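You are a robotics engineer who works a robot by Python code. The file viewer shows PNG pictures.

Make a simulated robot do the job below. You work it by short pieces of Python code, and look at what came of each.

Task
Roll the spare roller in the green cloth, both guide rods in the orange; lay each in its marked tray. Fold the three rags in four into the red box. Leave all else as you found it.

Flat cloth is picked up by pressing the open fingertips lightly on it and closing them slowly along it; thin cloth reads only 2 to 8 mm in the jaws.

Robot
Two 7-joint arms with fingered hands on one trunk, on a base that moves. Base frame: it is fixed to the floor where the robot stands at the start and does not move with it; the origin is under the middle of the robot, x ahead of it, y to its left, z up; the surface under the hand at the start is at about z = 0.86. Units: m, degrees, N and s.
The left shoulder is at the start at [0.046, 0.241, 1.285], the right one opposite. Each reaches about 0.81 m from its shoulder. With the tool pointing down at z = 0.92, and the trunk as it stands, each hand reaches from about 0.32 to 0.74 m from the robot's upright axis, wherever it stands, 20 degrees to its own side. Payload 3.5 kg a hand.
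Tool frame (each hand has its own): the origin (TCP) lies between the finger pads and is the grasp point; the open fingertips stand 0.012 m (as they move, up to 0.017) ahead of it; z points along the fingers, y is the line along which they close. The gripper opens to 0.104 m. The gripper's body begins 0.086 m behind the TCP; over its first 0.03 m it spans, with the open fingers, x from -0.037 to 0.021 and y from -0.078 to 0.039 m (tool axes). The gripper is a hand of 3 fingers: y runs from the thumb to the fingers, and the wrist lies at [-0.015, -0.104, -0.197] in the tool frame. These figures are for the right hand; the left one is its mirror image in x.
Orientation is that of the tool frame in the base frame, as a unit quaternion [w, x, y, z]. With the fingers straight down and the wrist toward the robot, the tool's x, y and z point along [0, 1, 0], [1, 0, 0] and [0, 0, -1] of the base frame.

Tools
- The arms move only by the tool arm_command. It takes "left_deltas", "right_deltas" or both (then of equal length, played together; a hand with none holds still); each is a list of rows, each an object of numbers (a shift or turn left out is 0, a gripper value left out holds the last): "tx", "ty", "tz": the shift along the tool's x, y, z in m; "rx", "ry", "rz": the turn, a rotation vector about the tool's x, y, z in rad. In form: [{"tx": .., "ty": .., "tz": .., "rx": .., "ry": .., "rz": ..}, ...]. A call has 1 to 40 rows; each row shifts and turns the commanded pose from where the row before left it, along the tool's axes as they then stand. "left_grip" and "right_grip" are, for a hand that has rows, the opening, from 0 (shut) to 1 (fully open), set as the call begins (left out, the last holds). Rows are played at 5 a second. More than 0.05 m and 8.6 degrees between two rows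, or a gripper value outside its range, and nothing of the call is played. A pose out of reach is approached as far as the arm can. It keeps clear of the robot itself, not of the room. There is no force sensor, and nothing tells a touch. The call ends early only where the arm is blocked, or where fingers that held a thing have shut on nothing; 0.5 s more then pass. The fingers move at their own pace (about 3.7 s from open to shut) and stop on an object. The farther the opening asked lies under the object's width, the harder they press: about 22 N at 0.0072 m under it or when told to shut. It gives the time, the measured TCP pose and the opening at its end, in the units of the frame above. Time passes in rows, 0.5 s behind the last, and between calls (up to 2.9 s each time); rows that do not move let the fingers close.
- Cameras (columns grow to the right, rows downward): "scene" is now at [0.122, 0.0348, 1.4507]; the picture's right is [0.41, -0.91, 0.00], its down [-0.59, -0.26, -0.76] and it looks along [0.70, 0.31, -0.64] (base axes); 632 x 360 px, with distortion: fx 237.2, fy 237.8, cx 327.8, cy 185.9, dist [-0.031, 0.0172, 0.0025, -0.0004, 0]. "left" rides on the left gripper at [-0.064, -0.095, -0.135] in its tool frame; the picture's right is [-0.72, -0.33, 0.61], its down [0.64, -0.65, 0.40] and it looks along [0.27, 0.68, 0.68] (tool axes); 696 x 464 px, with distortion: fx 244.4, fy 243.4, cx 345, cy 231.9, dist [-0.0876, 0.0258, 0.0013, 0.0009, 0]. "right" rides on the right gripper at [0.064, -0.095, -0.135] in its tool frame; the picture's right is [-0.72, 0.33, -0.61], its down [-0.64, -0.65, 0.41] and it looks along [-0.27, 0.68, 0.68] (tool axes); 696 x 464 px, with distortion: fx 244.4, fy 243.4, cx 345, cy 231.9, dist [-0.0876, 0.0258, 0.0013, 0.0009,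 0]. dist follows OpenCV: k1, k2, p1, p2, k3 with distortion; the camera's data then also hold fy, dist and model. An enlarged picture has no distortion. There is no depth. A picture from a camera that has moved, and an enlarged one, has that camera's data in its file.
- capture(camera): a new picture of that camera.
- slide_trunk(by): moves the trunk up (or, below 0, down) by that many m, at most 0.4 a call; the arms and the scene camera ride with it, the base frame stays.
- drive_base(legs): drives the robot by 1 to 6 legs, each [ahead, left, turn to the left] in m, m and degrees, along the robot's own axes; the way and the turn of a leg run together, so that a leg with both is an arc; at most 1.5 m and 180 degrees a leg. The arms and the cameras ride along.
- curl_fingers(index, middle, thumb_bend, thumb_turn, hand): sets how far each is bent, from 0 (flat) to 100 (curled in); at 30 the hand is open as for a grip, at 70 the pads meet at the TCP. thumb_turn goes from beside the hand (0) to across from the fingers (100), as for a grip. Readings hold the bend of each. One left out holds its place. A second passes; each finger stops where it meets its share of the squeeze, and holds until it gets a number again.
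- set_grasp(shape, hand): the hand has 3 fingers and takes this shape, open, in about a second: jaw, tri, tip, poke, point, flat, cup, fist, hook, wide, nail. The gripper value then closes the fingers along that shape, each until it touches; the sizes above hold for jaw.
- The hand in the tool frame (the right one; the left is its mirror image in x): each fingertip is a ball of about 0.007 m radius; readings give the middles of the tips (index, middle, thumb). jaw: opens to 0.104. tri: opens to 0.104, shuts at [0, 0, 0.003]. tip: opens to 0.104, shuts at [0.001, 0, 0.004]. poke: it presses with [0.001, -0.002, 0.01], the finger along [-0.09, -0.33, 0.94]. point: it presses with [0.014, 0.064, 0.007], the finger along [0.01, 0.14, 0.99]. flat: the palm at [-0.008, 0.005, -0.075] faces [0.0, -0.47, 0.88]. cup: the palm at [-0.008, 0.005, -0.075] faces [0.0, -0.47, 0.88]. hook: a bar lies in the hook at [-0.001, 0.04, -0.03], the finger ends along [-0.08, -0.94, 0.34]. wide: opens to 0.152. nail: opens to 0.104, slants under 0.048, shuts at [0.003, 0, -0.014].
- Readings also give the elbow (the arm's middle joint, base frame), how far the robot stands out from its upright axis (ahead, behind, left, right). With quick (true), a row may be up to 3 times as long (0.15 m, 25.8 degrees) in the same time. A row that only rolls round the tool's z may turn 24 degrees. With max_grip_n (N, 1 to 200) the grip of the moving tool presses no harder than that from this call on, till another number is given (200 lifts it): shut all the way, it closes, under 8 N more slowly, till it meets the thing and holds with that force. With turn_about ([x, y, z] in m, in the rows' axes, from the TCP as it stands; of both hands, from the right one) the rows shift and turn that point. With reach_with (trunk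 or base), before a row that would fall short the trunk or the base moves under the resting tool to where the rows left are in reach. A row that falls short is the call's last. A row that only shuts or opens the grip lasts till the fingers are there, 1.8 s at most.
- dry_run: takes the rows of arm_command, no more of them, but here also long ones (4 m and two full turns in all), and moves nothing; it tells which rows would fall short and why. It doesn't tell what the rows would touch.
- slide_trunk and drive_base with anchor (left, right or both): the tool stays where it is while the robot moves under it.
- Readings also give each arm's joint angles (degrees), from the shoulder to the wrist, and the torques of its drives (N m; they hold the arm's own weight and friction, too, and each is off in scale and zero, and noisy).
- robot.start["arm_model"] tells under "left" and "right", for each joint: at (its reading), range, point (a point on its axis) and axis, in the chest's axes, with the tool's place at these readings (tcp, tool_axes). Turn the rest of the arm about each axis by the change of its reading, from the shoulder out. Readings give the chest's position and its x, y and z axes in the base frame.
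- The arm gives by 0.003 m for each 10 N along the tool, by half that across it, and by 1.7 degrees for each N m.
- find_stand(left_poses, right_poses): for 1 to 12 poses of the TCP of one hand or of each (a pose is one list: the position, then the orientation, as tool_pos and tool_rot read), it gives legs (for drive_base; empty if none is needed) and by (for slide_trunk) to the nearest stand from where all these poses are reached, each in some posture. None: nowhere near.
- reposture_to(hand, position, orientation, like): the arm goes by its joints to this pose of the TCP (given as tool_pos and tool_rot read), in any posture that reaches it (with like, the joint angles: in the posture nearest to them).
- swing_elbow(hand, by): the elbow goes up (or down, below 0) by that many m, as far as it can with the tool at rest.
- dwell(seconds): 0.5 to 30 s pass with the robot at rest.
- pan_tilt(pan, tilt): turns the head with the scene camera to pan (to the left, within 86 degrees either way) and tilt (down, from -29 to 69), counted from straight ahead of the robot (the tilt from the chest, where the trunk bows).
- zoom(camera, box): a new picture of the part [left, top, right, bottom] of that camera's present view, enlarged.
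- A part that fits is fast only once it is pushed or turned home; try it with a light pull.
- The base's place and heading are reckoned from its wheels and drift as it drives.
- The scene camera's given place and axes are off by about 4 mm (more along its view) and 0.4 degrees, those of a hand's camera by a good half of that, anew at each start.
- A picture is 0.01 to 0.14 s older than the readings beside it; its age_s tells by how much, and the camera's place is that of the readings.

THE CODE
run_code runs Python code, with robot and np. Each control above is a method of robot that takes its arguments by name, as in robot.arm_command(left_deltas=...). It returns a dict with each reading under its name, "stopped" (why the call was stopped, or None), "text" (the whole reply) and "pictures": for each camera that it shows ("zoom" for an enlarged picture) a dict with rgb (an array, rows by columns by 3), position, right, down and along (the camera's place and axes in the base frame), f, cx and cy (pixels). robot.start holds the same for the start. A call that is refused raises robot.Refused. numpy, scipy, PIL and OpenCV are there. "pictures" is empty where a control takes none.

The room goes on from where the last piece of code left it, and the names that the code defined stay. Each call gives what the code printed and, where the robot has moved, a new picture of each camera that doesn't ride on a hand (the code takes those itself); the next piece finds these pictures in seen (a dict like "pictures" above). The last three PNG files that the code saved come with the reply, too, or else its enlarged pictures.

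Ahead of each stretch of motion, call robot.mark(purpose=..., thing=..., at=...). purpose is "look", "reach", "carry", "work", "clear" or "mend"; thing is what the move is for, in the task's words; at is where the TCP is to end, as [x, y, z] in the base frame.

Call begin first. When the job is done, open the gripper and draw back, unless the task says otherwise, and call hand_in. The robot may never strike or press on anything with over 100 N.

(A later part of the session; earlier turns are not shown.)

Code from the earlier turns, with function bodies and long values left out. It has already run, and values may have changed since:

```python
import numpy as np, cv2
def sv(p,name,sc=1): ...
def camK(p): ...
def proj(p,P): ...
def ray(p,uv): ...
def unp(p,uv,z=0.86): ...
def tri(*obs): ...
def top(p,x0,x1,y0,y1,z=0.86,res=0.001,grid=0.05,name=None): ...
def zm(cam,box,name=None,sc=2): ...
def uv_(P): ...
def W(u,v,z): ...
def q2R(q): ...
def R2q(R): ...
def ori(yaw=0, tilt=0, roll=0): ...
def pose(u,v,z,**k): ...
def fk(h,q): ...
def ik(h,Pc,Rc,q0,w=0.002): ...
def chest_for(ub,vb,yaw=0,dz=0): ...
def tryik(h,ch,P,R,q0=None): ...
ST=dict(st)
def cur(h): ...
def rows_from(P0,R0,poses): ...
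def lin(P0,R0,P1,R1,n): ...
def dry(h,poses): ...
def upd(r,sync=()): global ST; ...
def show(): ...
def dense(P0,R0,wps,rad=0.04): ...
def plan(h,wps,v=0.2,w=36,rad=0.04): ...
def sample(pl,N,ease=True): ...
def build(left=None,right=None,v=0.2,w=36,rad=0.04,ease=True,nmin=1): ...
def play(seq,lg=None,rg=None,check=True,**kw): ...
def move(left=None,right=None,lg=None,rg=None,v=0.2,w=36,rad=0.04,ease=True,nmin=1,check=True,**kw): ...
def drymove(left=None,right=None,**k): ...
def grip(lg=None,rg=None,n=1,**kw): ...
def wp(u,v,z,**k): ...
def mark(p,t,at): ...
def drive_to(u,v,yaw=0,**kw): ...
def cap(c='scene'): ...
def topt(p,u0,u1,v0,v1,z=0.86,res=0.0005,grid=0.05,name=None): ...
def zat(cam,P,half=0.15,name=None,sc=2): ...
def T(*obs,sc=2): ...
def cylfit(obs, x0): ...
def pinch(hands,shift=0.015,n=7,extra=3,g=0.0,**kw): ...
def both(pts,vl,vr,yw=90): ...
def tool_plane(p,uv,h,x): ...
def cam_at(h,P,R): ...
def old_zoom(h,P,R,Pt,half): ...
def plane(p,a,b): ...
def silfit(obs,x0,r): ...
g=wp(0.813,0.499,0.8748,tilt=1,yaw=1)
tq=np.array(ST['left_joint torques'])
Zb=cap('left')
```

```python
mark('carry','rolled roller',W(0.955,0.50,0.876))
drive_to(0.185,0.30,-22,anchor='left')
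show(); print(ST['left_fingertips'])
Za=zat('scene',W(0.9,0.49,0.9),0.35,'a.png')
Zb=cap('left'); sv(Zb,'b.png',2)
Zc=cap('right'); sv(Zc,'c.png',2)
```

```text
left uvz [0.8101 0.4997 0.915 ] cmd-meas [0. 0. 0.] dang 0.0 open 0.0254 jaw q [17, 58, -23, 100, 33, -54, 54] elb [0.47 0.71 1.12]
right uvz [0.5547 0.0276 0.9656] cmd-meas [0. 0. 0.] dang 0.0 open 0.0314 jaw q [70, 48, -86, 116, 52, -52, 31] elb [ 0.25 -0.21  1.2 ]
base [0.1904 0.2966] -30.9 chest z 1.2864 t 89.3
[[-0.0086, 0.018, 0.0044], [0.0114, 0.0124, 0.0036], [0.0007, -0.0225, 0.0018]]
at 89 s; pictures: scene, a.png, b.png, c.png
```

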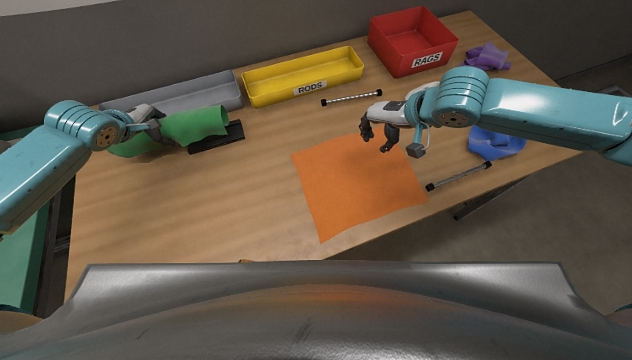

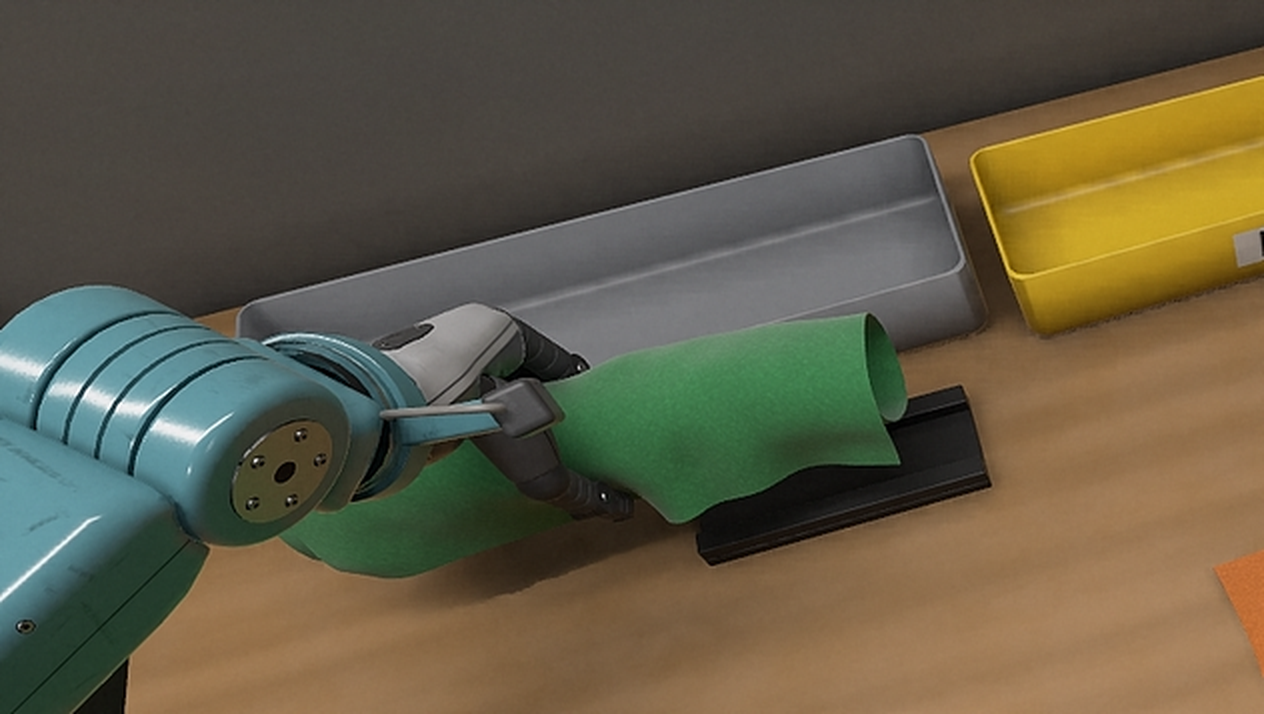

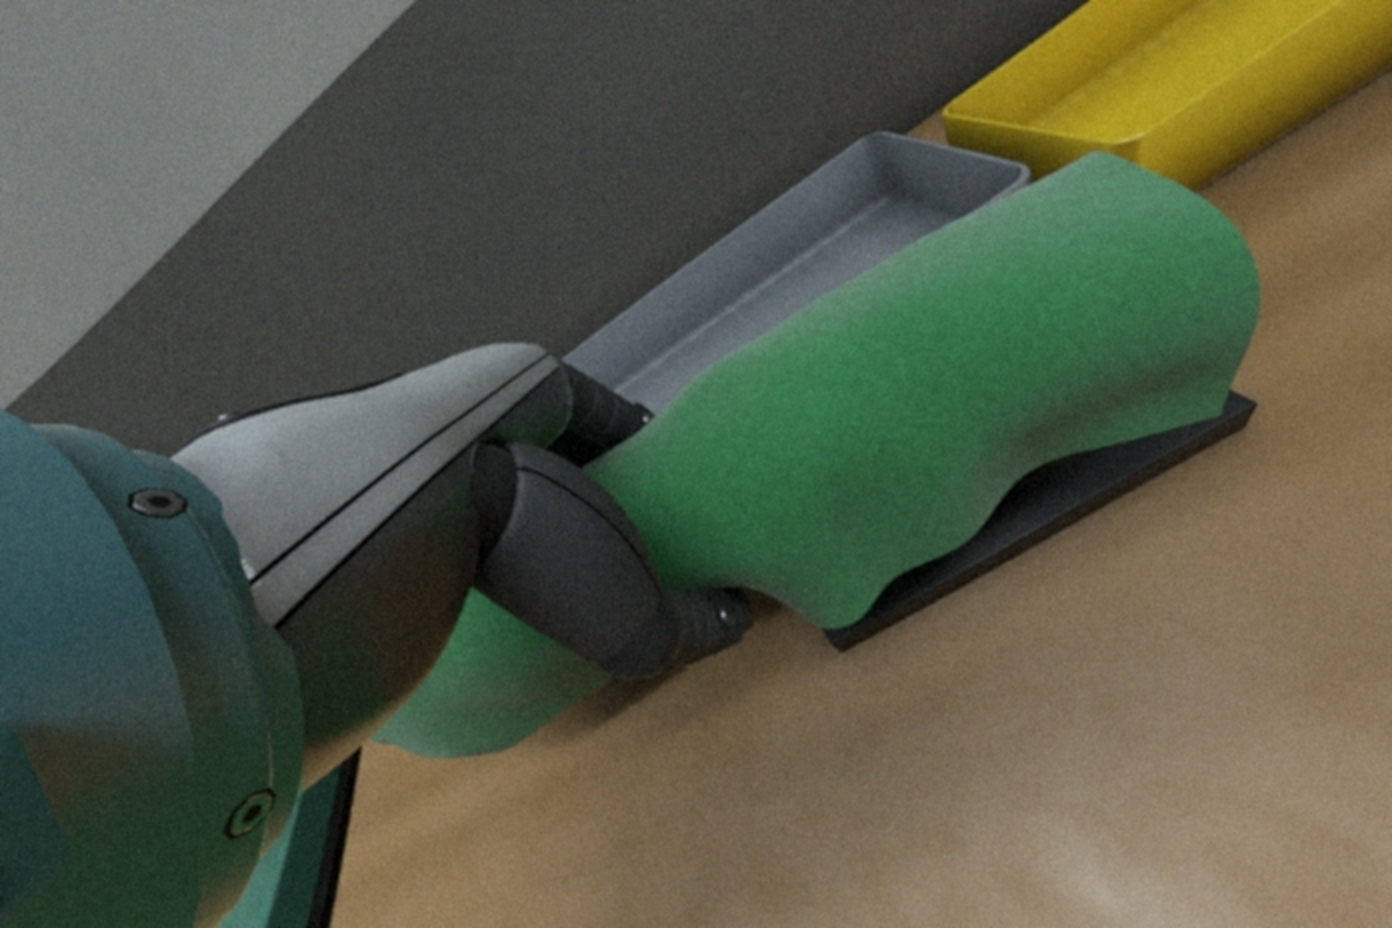

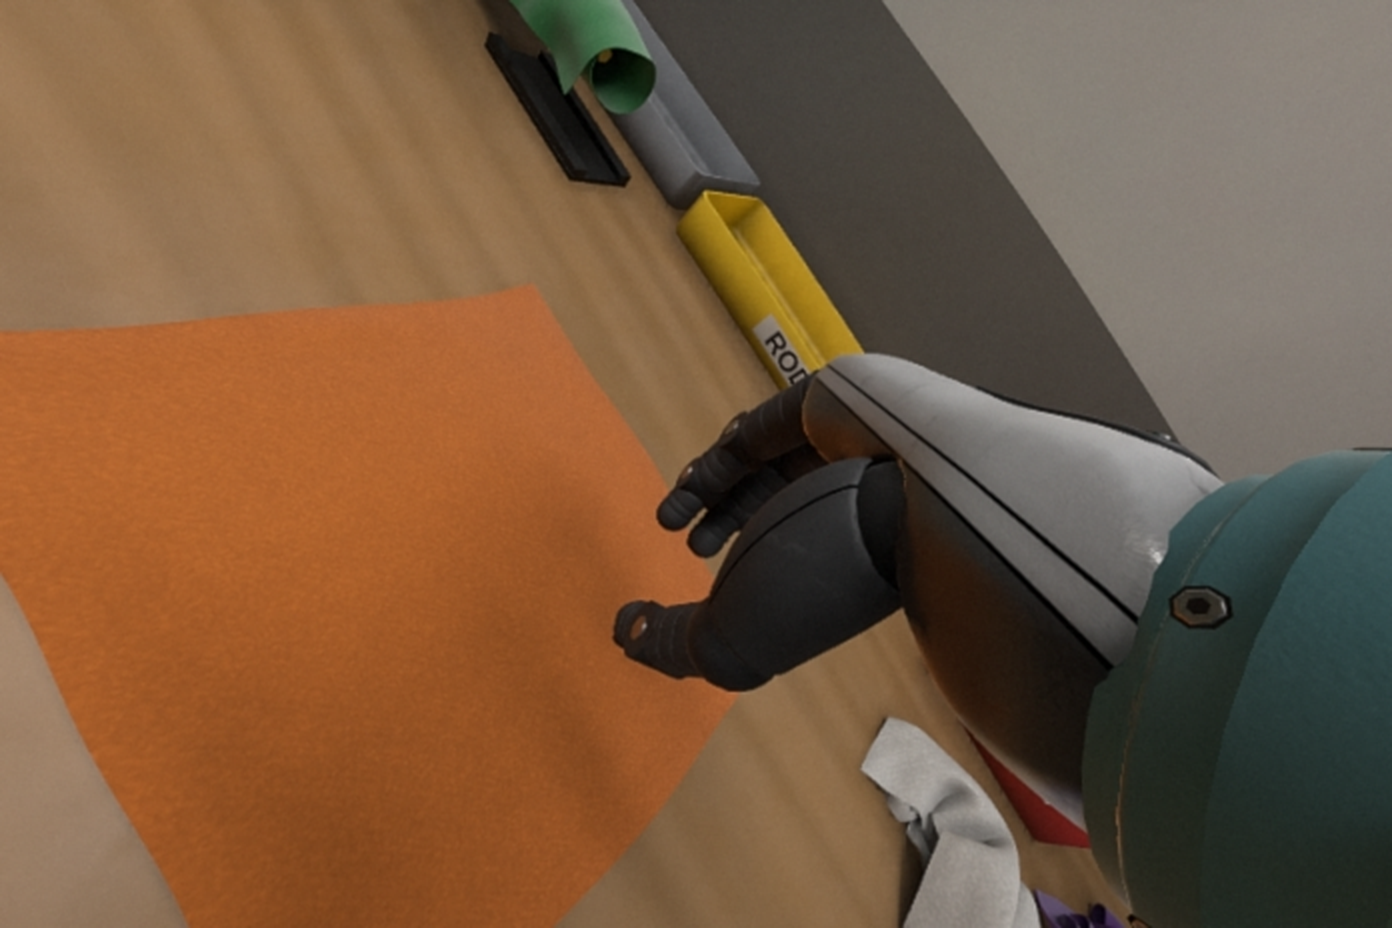

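```python
Zd=zm('right',[235,0,400,110],'c.png')
T((Za,(921,137)),(Zb,(876,133)),(Zc,(760,186)))
T((Za,(963,267)),(Zb,(1028,168)),(Zc,(700,175)))
for z in(0.905,0.912):
  print('tray',uv_(unp(Za,np.array([(260,298),(600,212),(900,135),(780,314),(940,274),(950,215),(238,320)])/2,z)))
print(uv_(unp(Za,np.array([(900,349),(970,335)])/2,0.86)))
silfit([(Za,(660,345)),(Za,(780,322)),(Zb,(760,343)),(Zb,(900,253)),(Zc,(640,30))],[0.81,0,0.94],0.031)
```

```text
[1.0171 0.2948 0.907 ] [0.0036, 0.0027, 0.0023]
[0.8948 0.2958 0.9078] [0.0026, 0.0036, 0.0021]
tray [[1.0224 0.6823 0.905 ]
 [1.0219 0.4921 0.905 ]
 [1.0225 0.3095 0.905 ]
 [0.8975 0.4038 0.905 ]
 [0.8944 0.3115 0.905 ]
 [0.9405 0.2955 0.905 ]
 [1.0086 0.6937 0.905 ]]
tray [[1.0124 0.6765 0.912 ]
 [1.0119 0.4889 0.912 ]
 [1.0125 0.3088 0.912 ]
 [0.8892 0.4019 0.912 ]
 [0.8861 0.3108 0.912 ]
 [0.9316 0.295  0.912 ]
 [0.9988 0.6878 0.912 ]]
[[0.8942 0.3524 0.86  ]
 [0.8894 0.3098 0.86  ]]
[0.8136 0.1063 0.9416] [-0.0002 -0.0006 -0.0001  0.0012 -0.0003]
at 89 s; pictures: c.png
```

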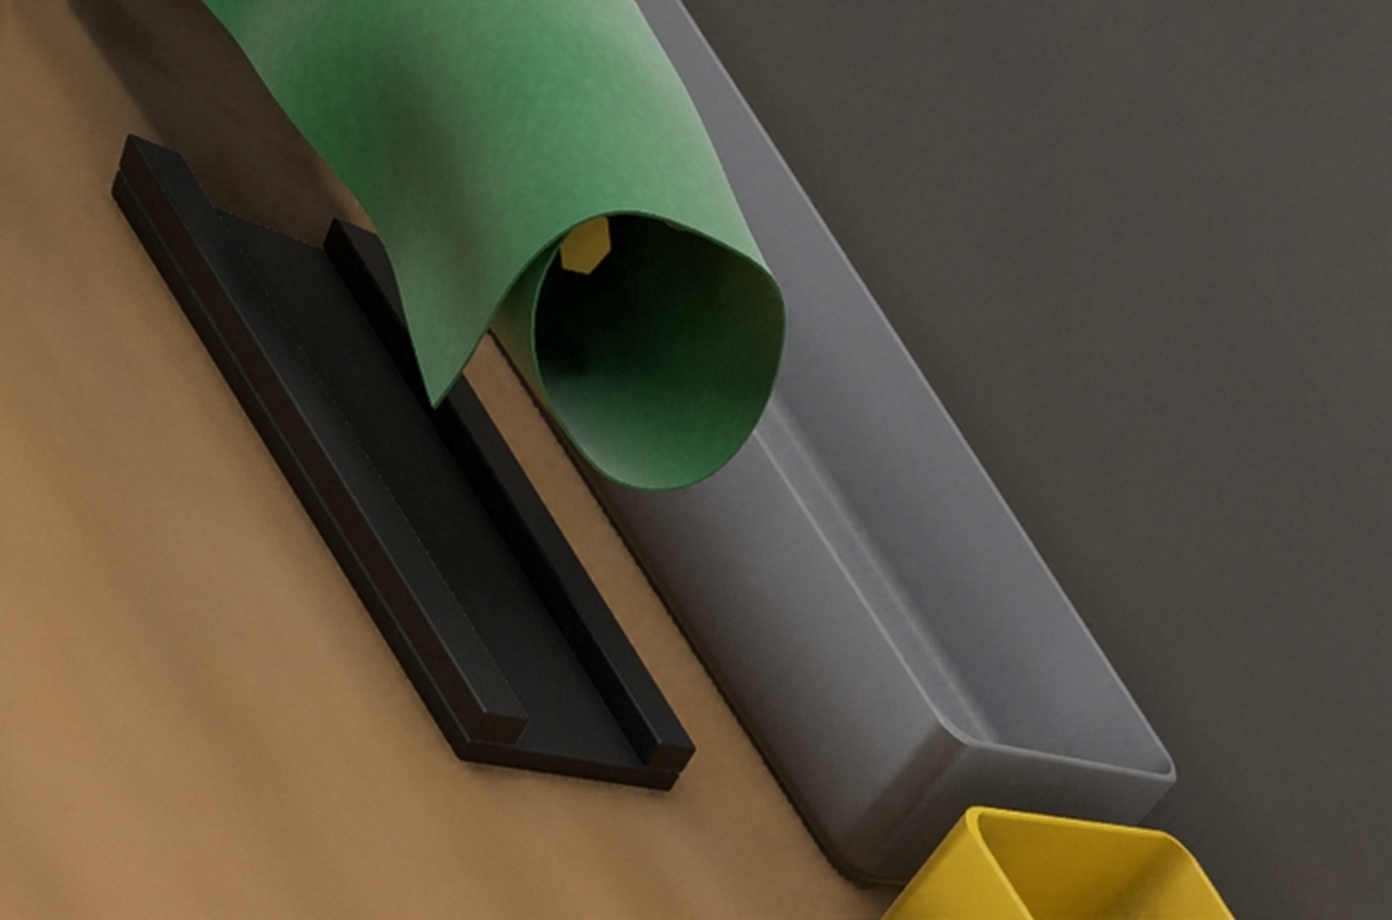

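```python
k=dict(left=[wp(0.82,0.50,0.945,tilt=4,yaw=3,roll=-10),wp(0.958,0.502,0.945,tilt=6,yaw=4,roll=-10),wp(0.960,0.502,0.92,tilt=6,yaw=4,roll=-10)])
print(drymove(left=k['left']+[wp(0.960,0.502,0.876,tilt=6,yaw=4,roll=-10)]))
mark('carry','rolled roller',W(0.96,0.502,0.876))
move(**k,v=0.1,rad=0.02)
show(); print(ST['left_fingertips'])
Za=zat('scene',W(0.95,0.47,0.92),0.3,'a.png')
Zb=cap('left'); sv(Zb,'b.png',2)
Zc=zat('right',W(0.95,0.40,0.92),0.2,'c.png')
```

```text
every row is in reach
left fingertips at the last pose, as now bent (base frame): [[1.043, 0.336, 0.876], [1.039, 0.355, 0.873], [1.005, 0.348, 0.873]]
left uvz [0.9597 0.5015 0.9205] cmd-meas [ 0.0003  0.0005 -0.0005] dang 0.1 open 0.0254 jaw q [48, 39, -29, 52, 38, -45, 27] elb [0.56 0.6  1.13]
right uvz [0.5544 0.0275 0.9657] cmd-meas [ 0.0003  0.0001 -0.0001] dang 0.0 open 0.0314 jaw q [70, 48, -86, 116, 52, -52, 31] elb [ 0.25 -0.21  1.2 ]
base [0.1903 0.2966] -30.9 chest z 1.2864 t 92.2
[[-0.0086, 0.018, 0.0044], [0.0114, 0.0124, 0.0036], [0.0007, -0.0233, 0.0009]]
at 92 s; pictures: scene, a.png, b.png, c.png
```

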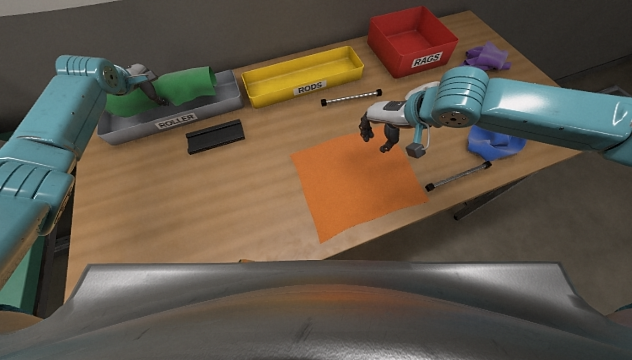

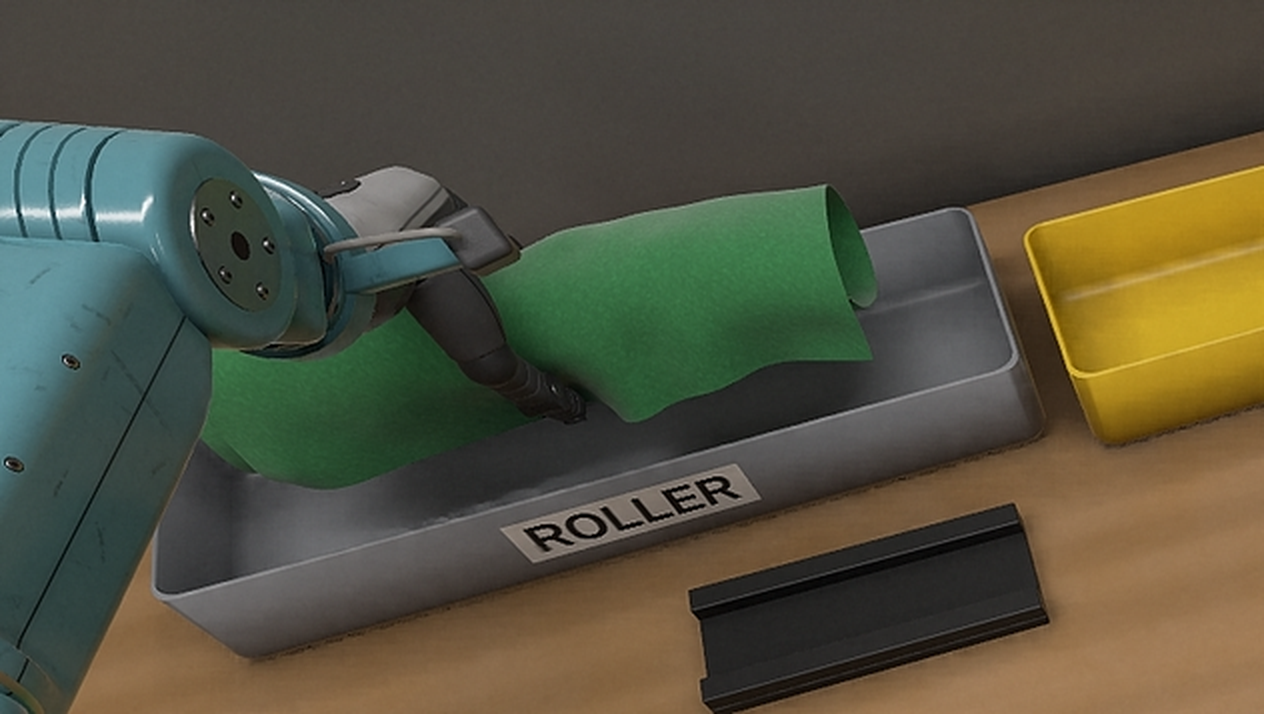

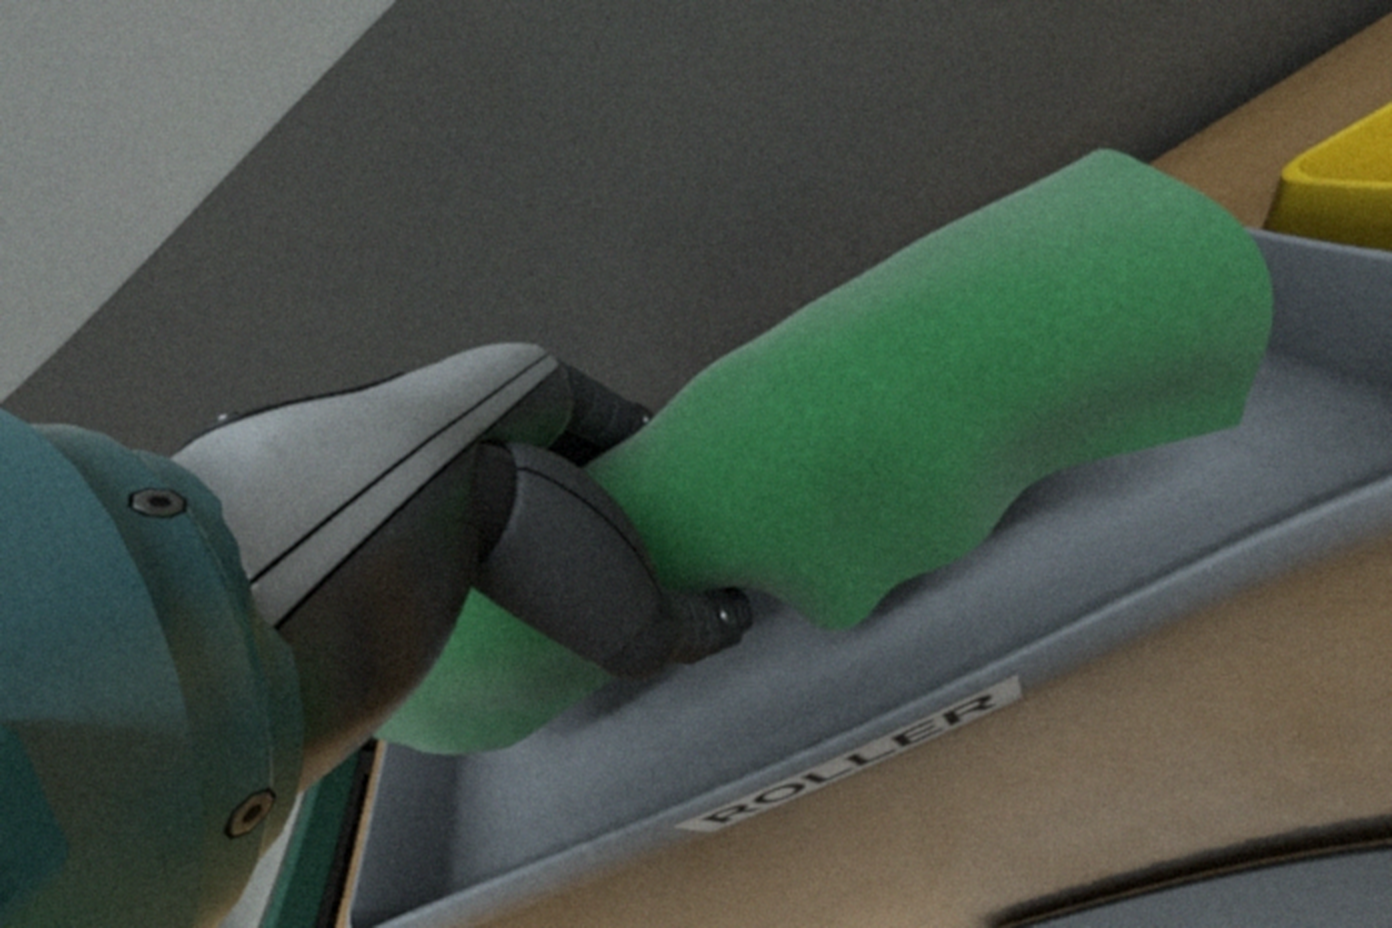

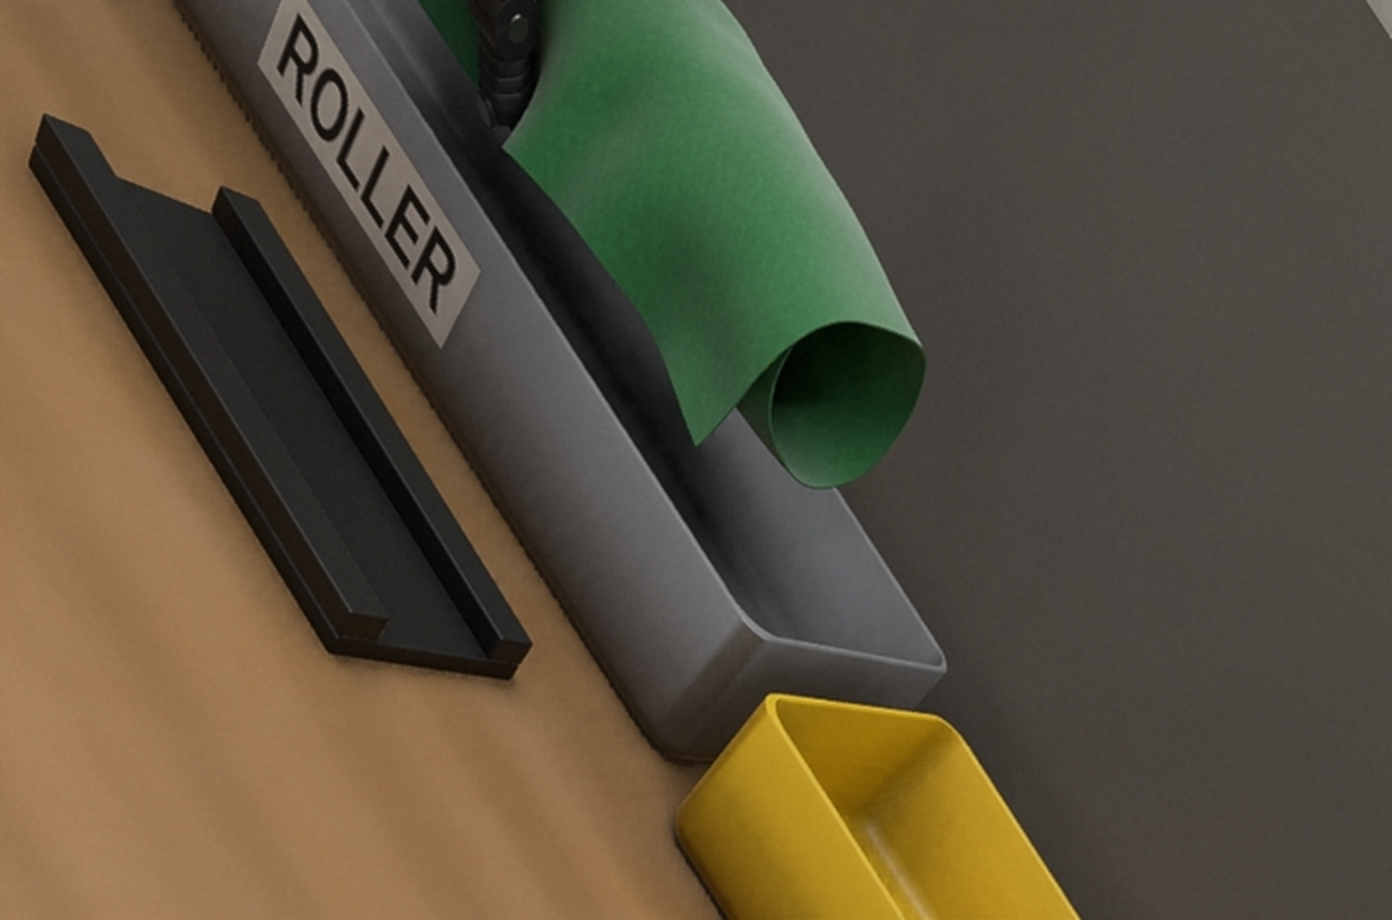

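```python
T((Za,(872,360)),(Zb,(1241,424)),(Zc,(696,445)))
T((Za,(636,421)),(Zb,(848,628)),(Zc,(506,148)))
mark('carry','rolled roller',W(0.96,0.502,0.878))
move(left=[wp(0.965,0.502,0.895,tilt=6,yaw=3,roll=-10),wp(0.960,0.502,0.879,tilt=6,yaw=3,roll=-10)],v=0.04,rad=0.01)
show(); print(ST['left_fingertips'])
Za=zat('scene',W(0.95,0.47,0.92),0.3,'a.png')
Zb=cap('left'); sv(Zb,'b.png',2)
Zc=zat('right',W(0.95,0.40,0.92),0.2,'c.png')
```

```text
[0.9132 0.3601 0.9164] [0.0025, 0.0019, 0.0009]
[0.9144 0.4712 0.9164] [0.0028, 0.0026, 0.0004]
left uvz [0.9595 0.5019 0.8792] cmd-meas [ 0.0005  0.0001 -0.0002] dang 0.2 open 0.0253 jaw q [49, 35, -29, 42, 41, -37, 20] elb [0.56 0.58 1.12]
right uvz [0.5544 0.0275 0.9657] cmd-meas [ 0.0003  0.0001 -0.0001] dang 0.0 open 0.0314 jaw q [70, 48, -86, 116, 52, -52, 31] elb [ 0.25 -0.21  1.2 ]
base [0.1903 0.2966] -30.9 chest z 1.2864 t 94.2
[[-0.0086, 0.018, 0.0044], [0.0114, 0.0124, 0.0036], [0.0007, -0.0233, 0.0009]]
at 94 s; pictures: scene, a.png, b.png, c.png
```

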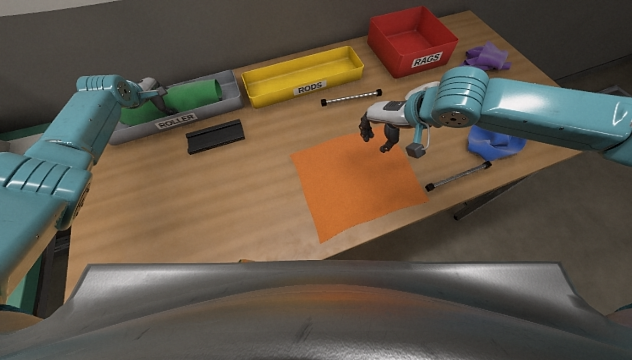

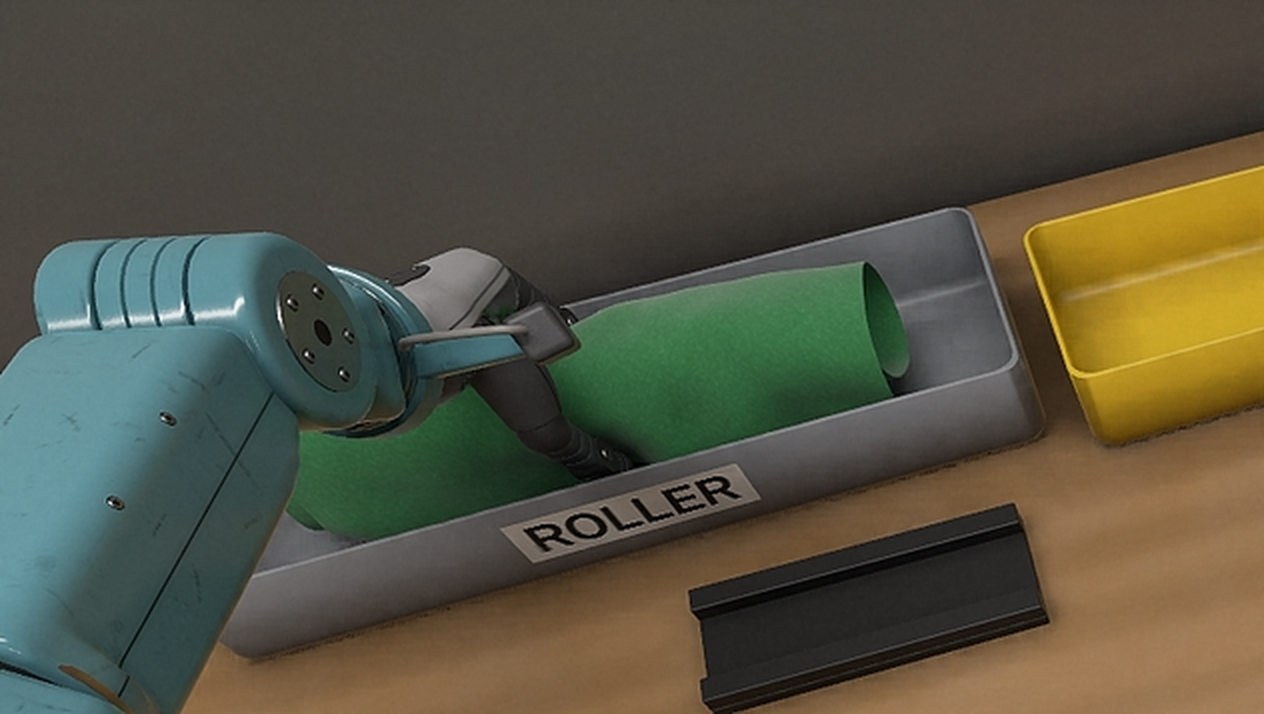

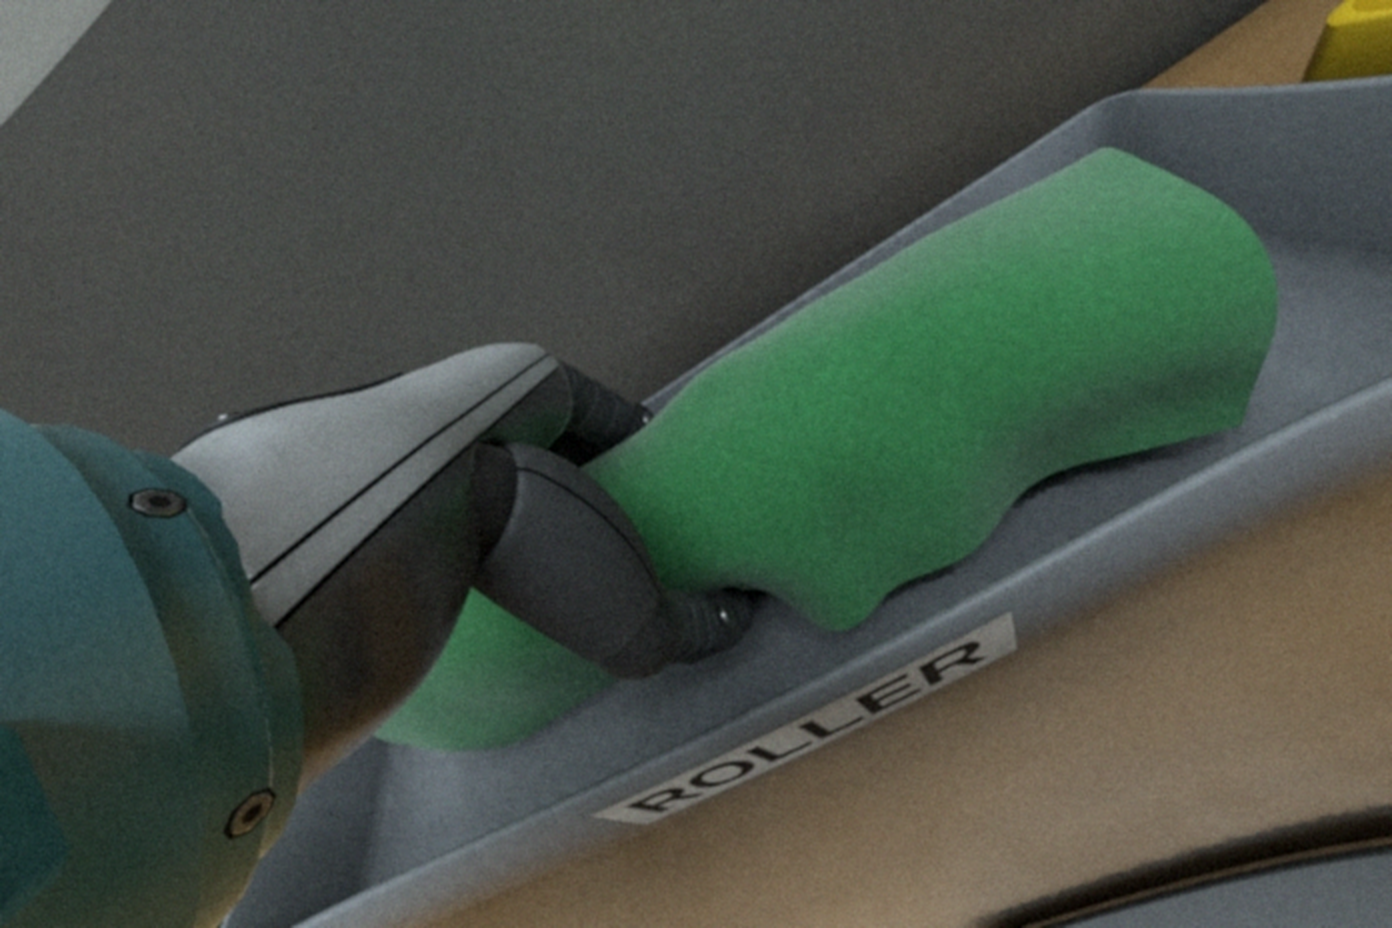

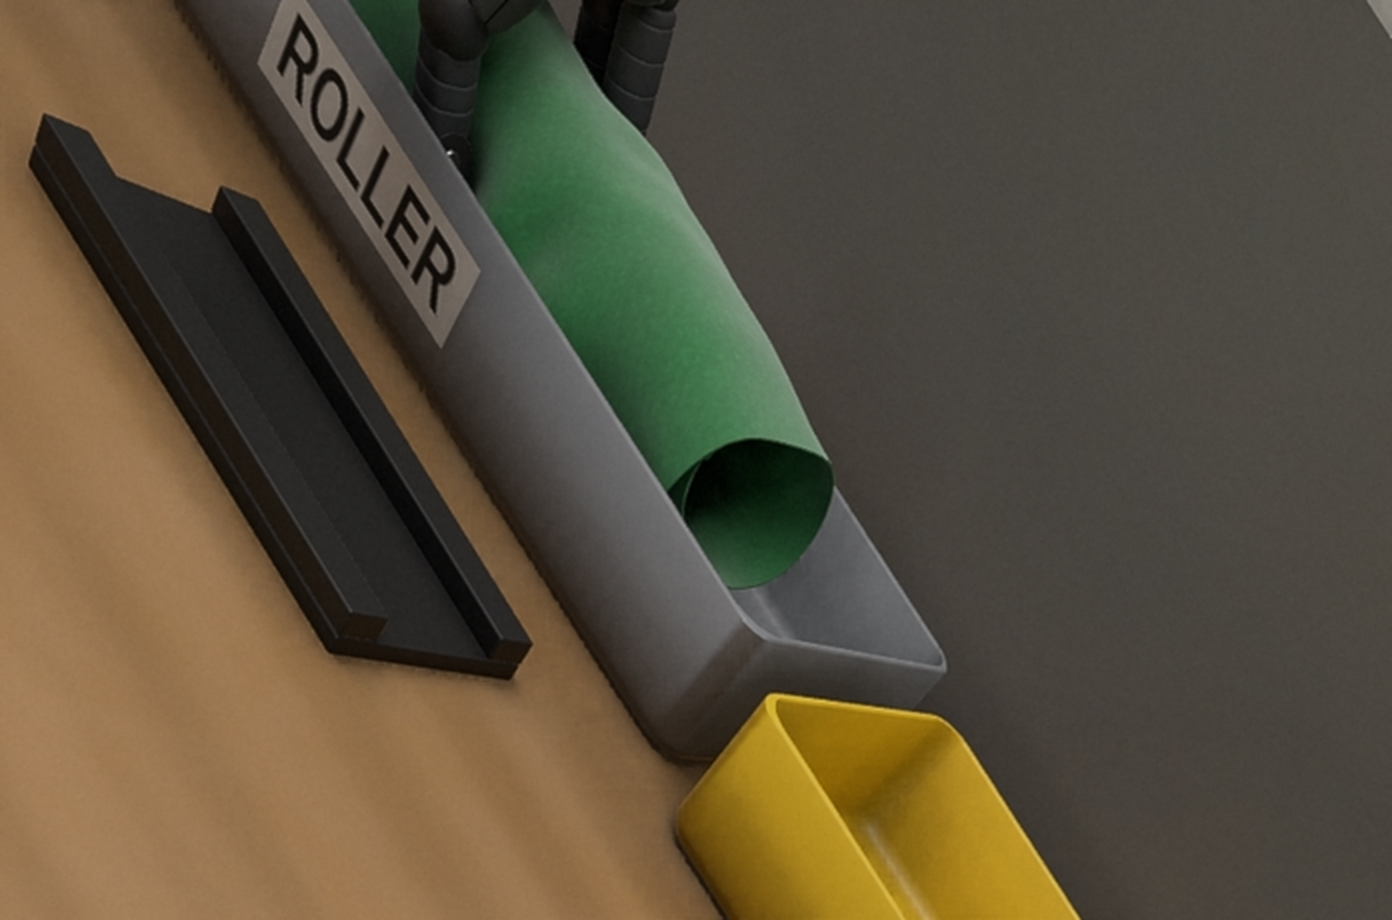

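```python
move(left=[wp(0.961,0.502,0.8765,tilt=4,yaw=3,roll=-9)],v=0.03)
mark('clear','rolled roller',W(0.961,0.502,0.8765))
grip(lg=0.66,n=9)
show(); print(ST['left_fingertips'])
Za=zat('scene',W(0.95,0.47,0.92),0.3,'a.png')
Zb=cap('left'); sv(Zb,'b.png',2)
Zc=zat('right',W(0.95,0.40,0.92),0.2,'c.png')
```

```text
left uvz [0.9599 0.5015 0.8777] cmd-meas [ 0.0011  0.0005 -0.0012] dang 0.2 open 0.0677 jaw q [52, 34, -30, 38, 42, -39, 18] elb [0.57 0.57 1.13]
right uvz [0.554  0.0273 0.9658] cmd-meas [ 0.0007  0.0003 -0.0002] dang 0.0 open 0.0314 jaw q [70, 48, -86, 116, 52, -52, 31] elb [ 0.25 -0.21  1.2 ]
base [0.1903 0.2966] -30.9 chest z 1.2864 t 98.1
[[-0.0058, 0.0407, 0.0035], [0.011, 0.041, 0.0041], [-0.0001, -0.0431, 0.0031]]
at 98 s; pictures: scene, a.png, b.png, c.png
```

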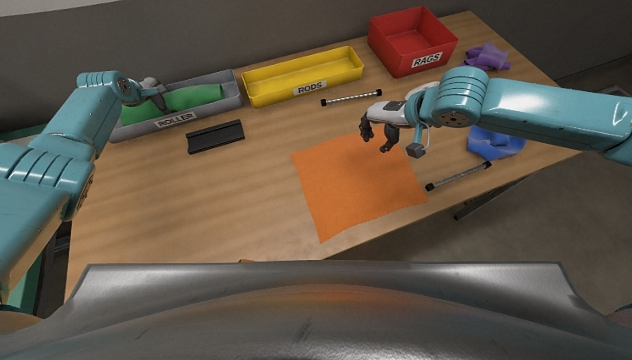

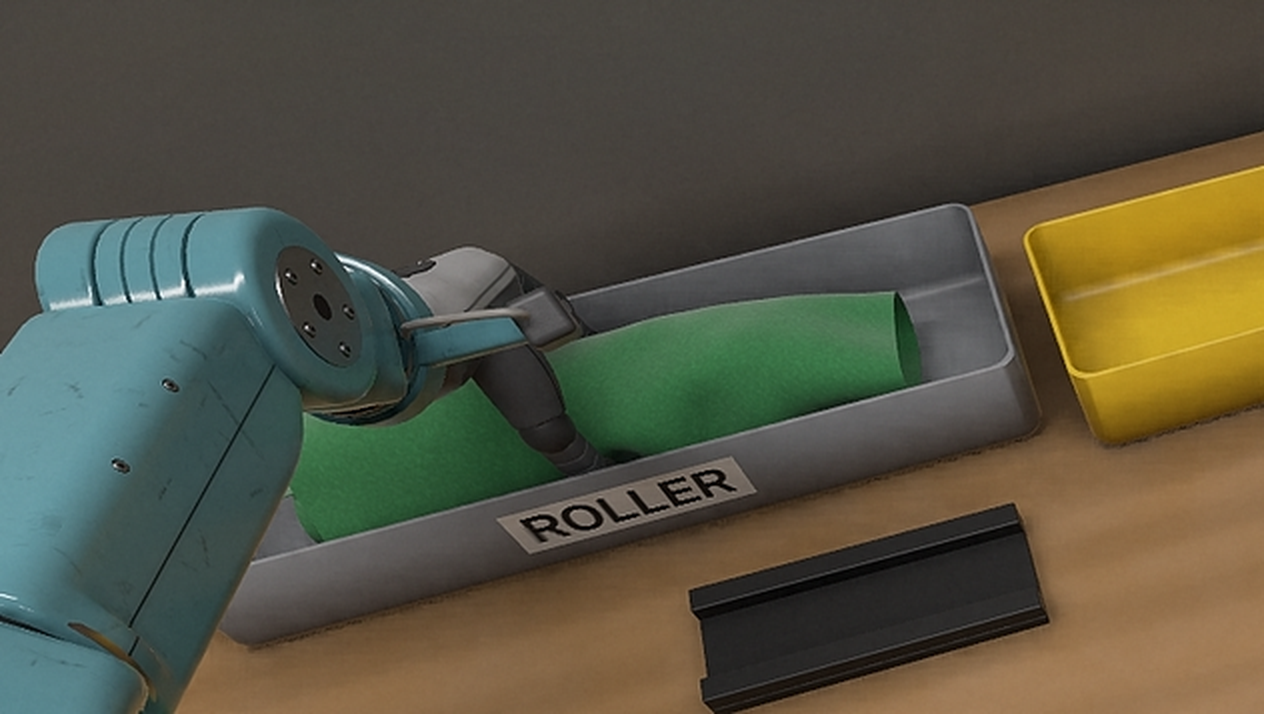

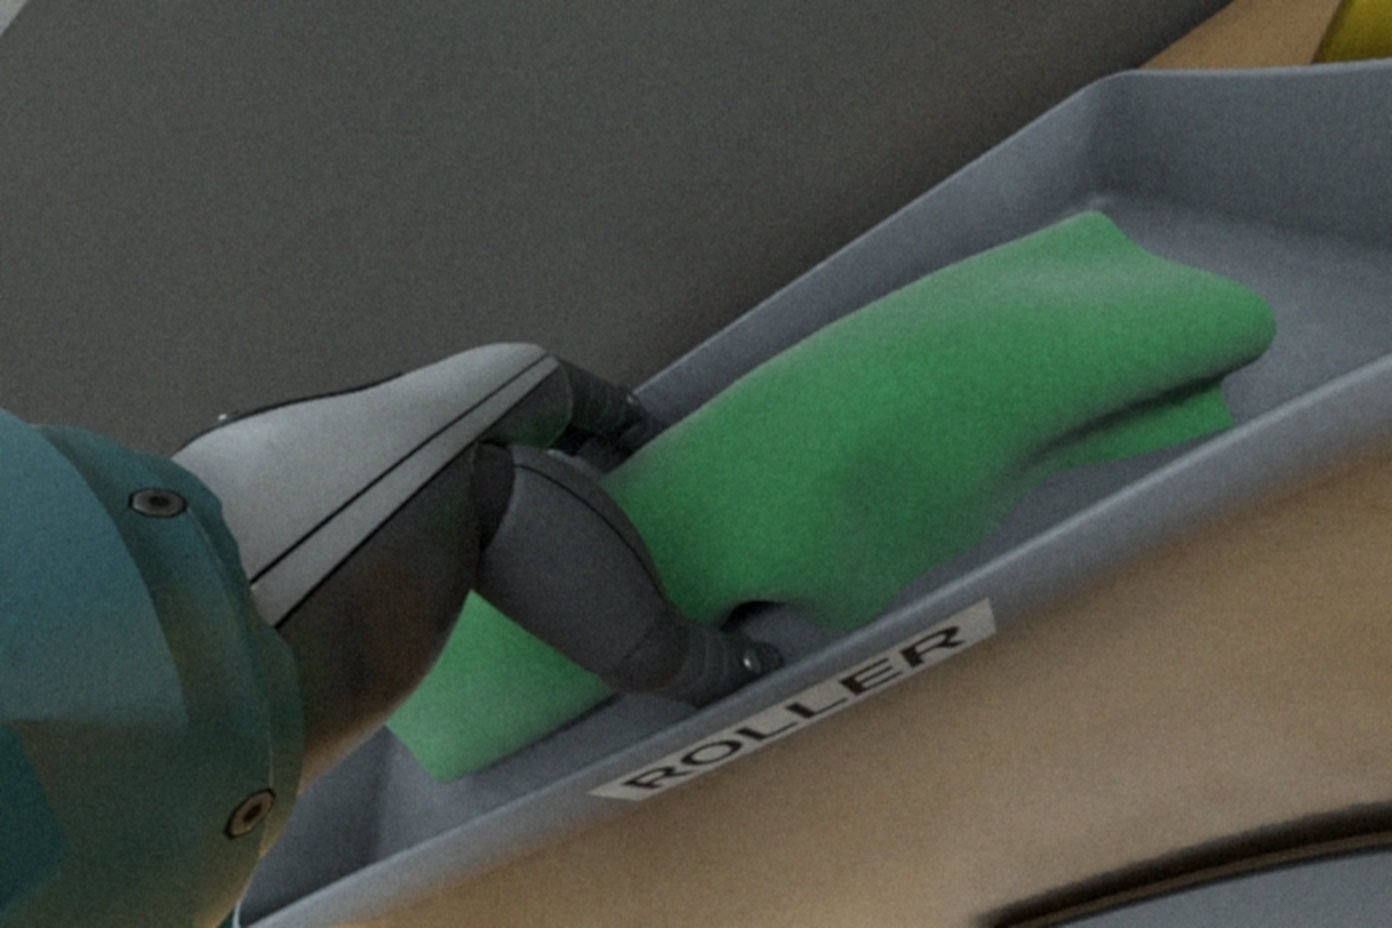

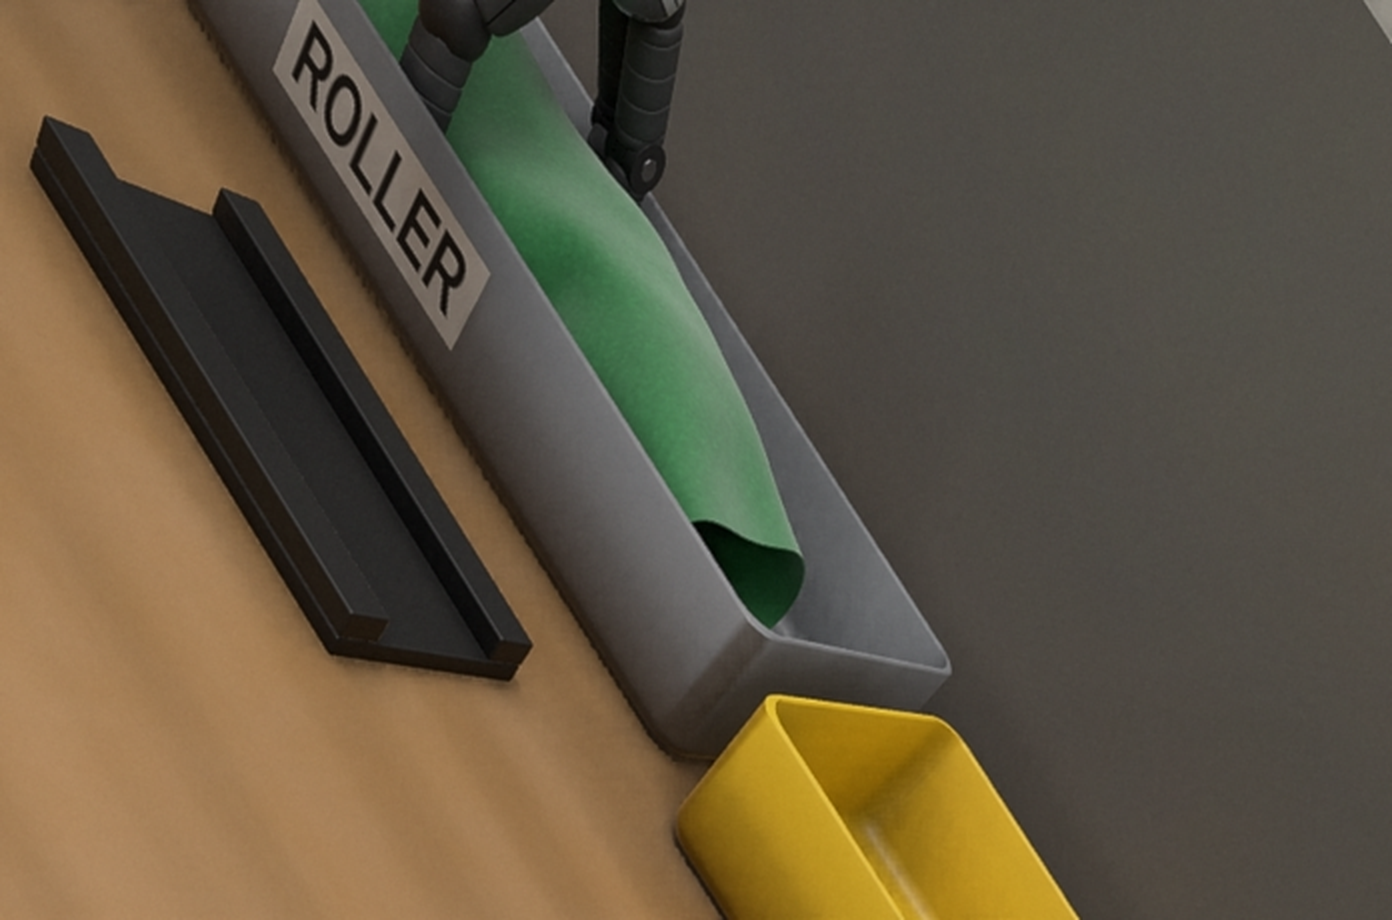

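```python
mark('clear','rolled roller',W(0.78,0.46,0.99))
move(left=[wp(0.960,0.503,0.94,tilt=4,yaw=3,roll=-8)],v=0.07)
Zb=cap('left'); sv(Zb,'b.png',2)
move(left=[wp(0.94,0.50,0.975,tilt=6,yaw=0,roll=-4),wp(0.74,0.42,0.98,yaw=-30)],v=0.2)
show()
Za=zat('scene',W(0.95,0.49,0.89),0.28,'a.png')
Zc=zat('right',W(0.95,0.40,0.9),0.15,'c.png')
```

```text
left uvz [0.7383 0.4193 0.9806] cmd-meas [ 0.0017  0.0007 -0.0006] dang 0.3 open 0.0685 jaw q [28, 62, -32, 117, 45, -66, 33] elb [0.5  0.71 1.15]
right uvz [0.554  0.0273 0.9658] cmd-meas [ 0.0007  0.0003 -0.0002] dang 0.0 open 0.0314 jaw q [70, 48, -86, 116, 52, -52, 31] elb [ 0.25 -0.21  1.2 ]
base [0.1903 0.2966] -30.9 chest z 1.2868 t 102.0
at 102 s; pictures: scene, b.png, a.png, c.png
```

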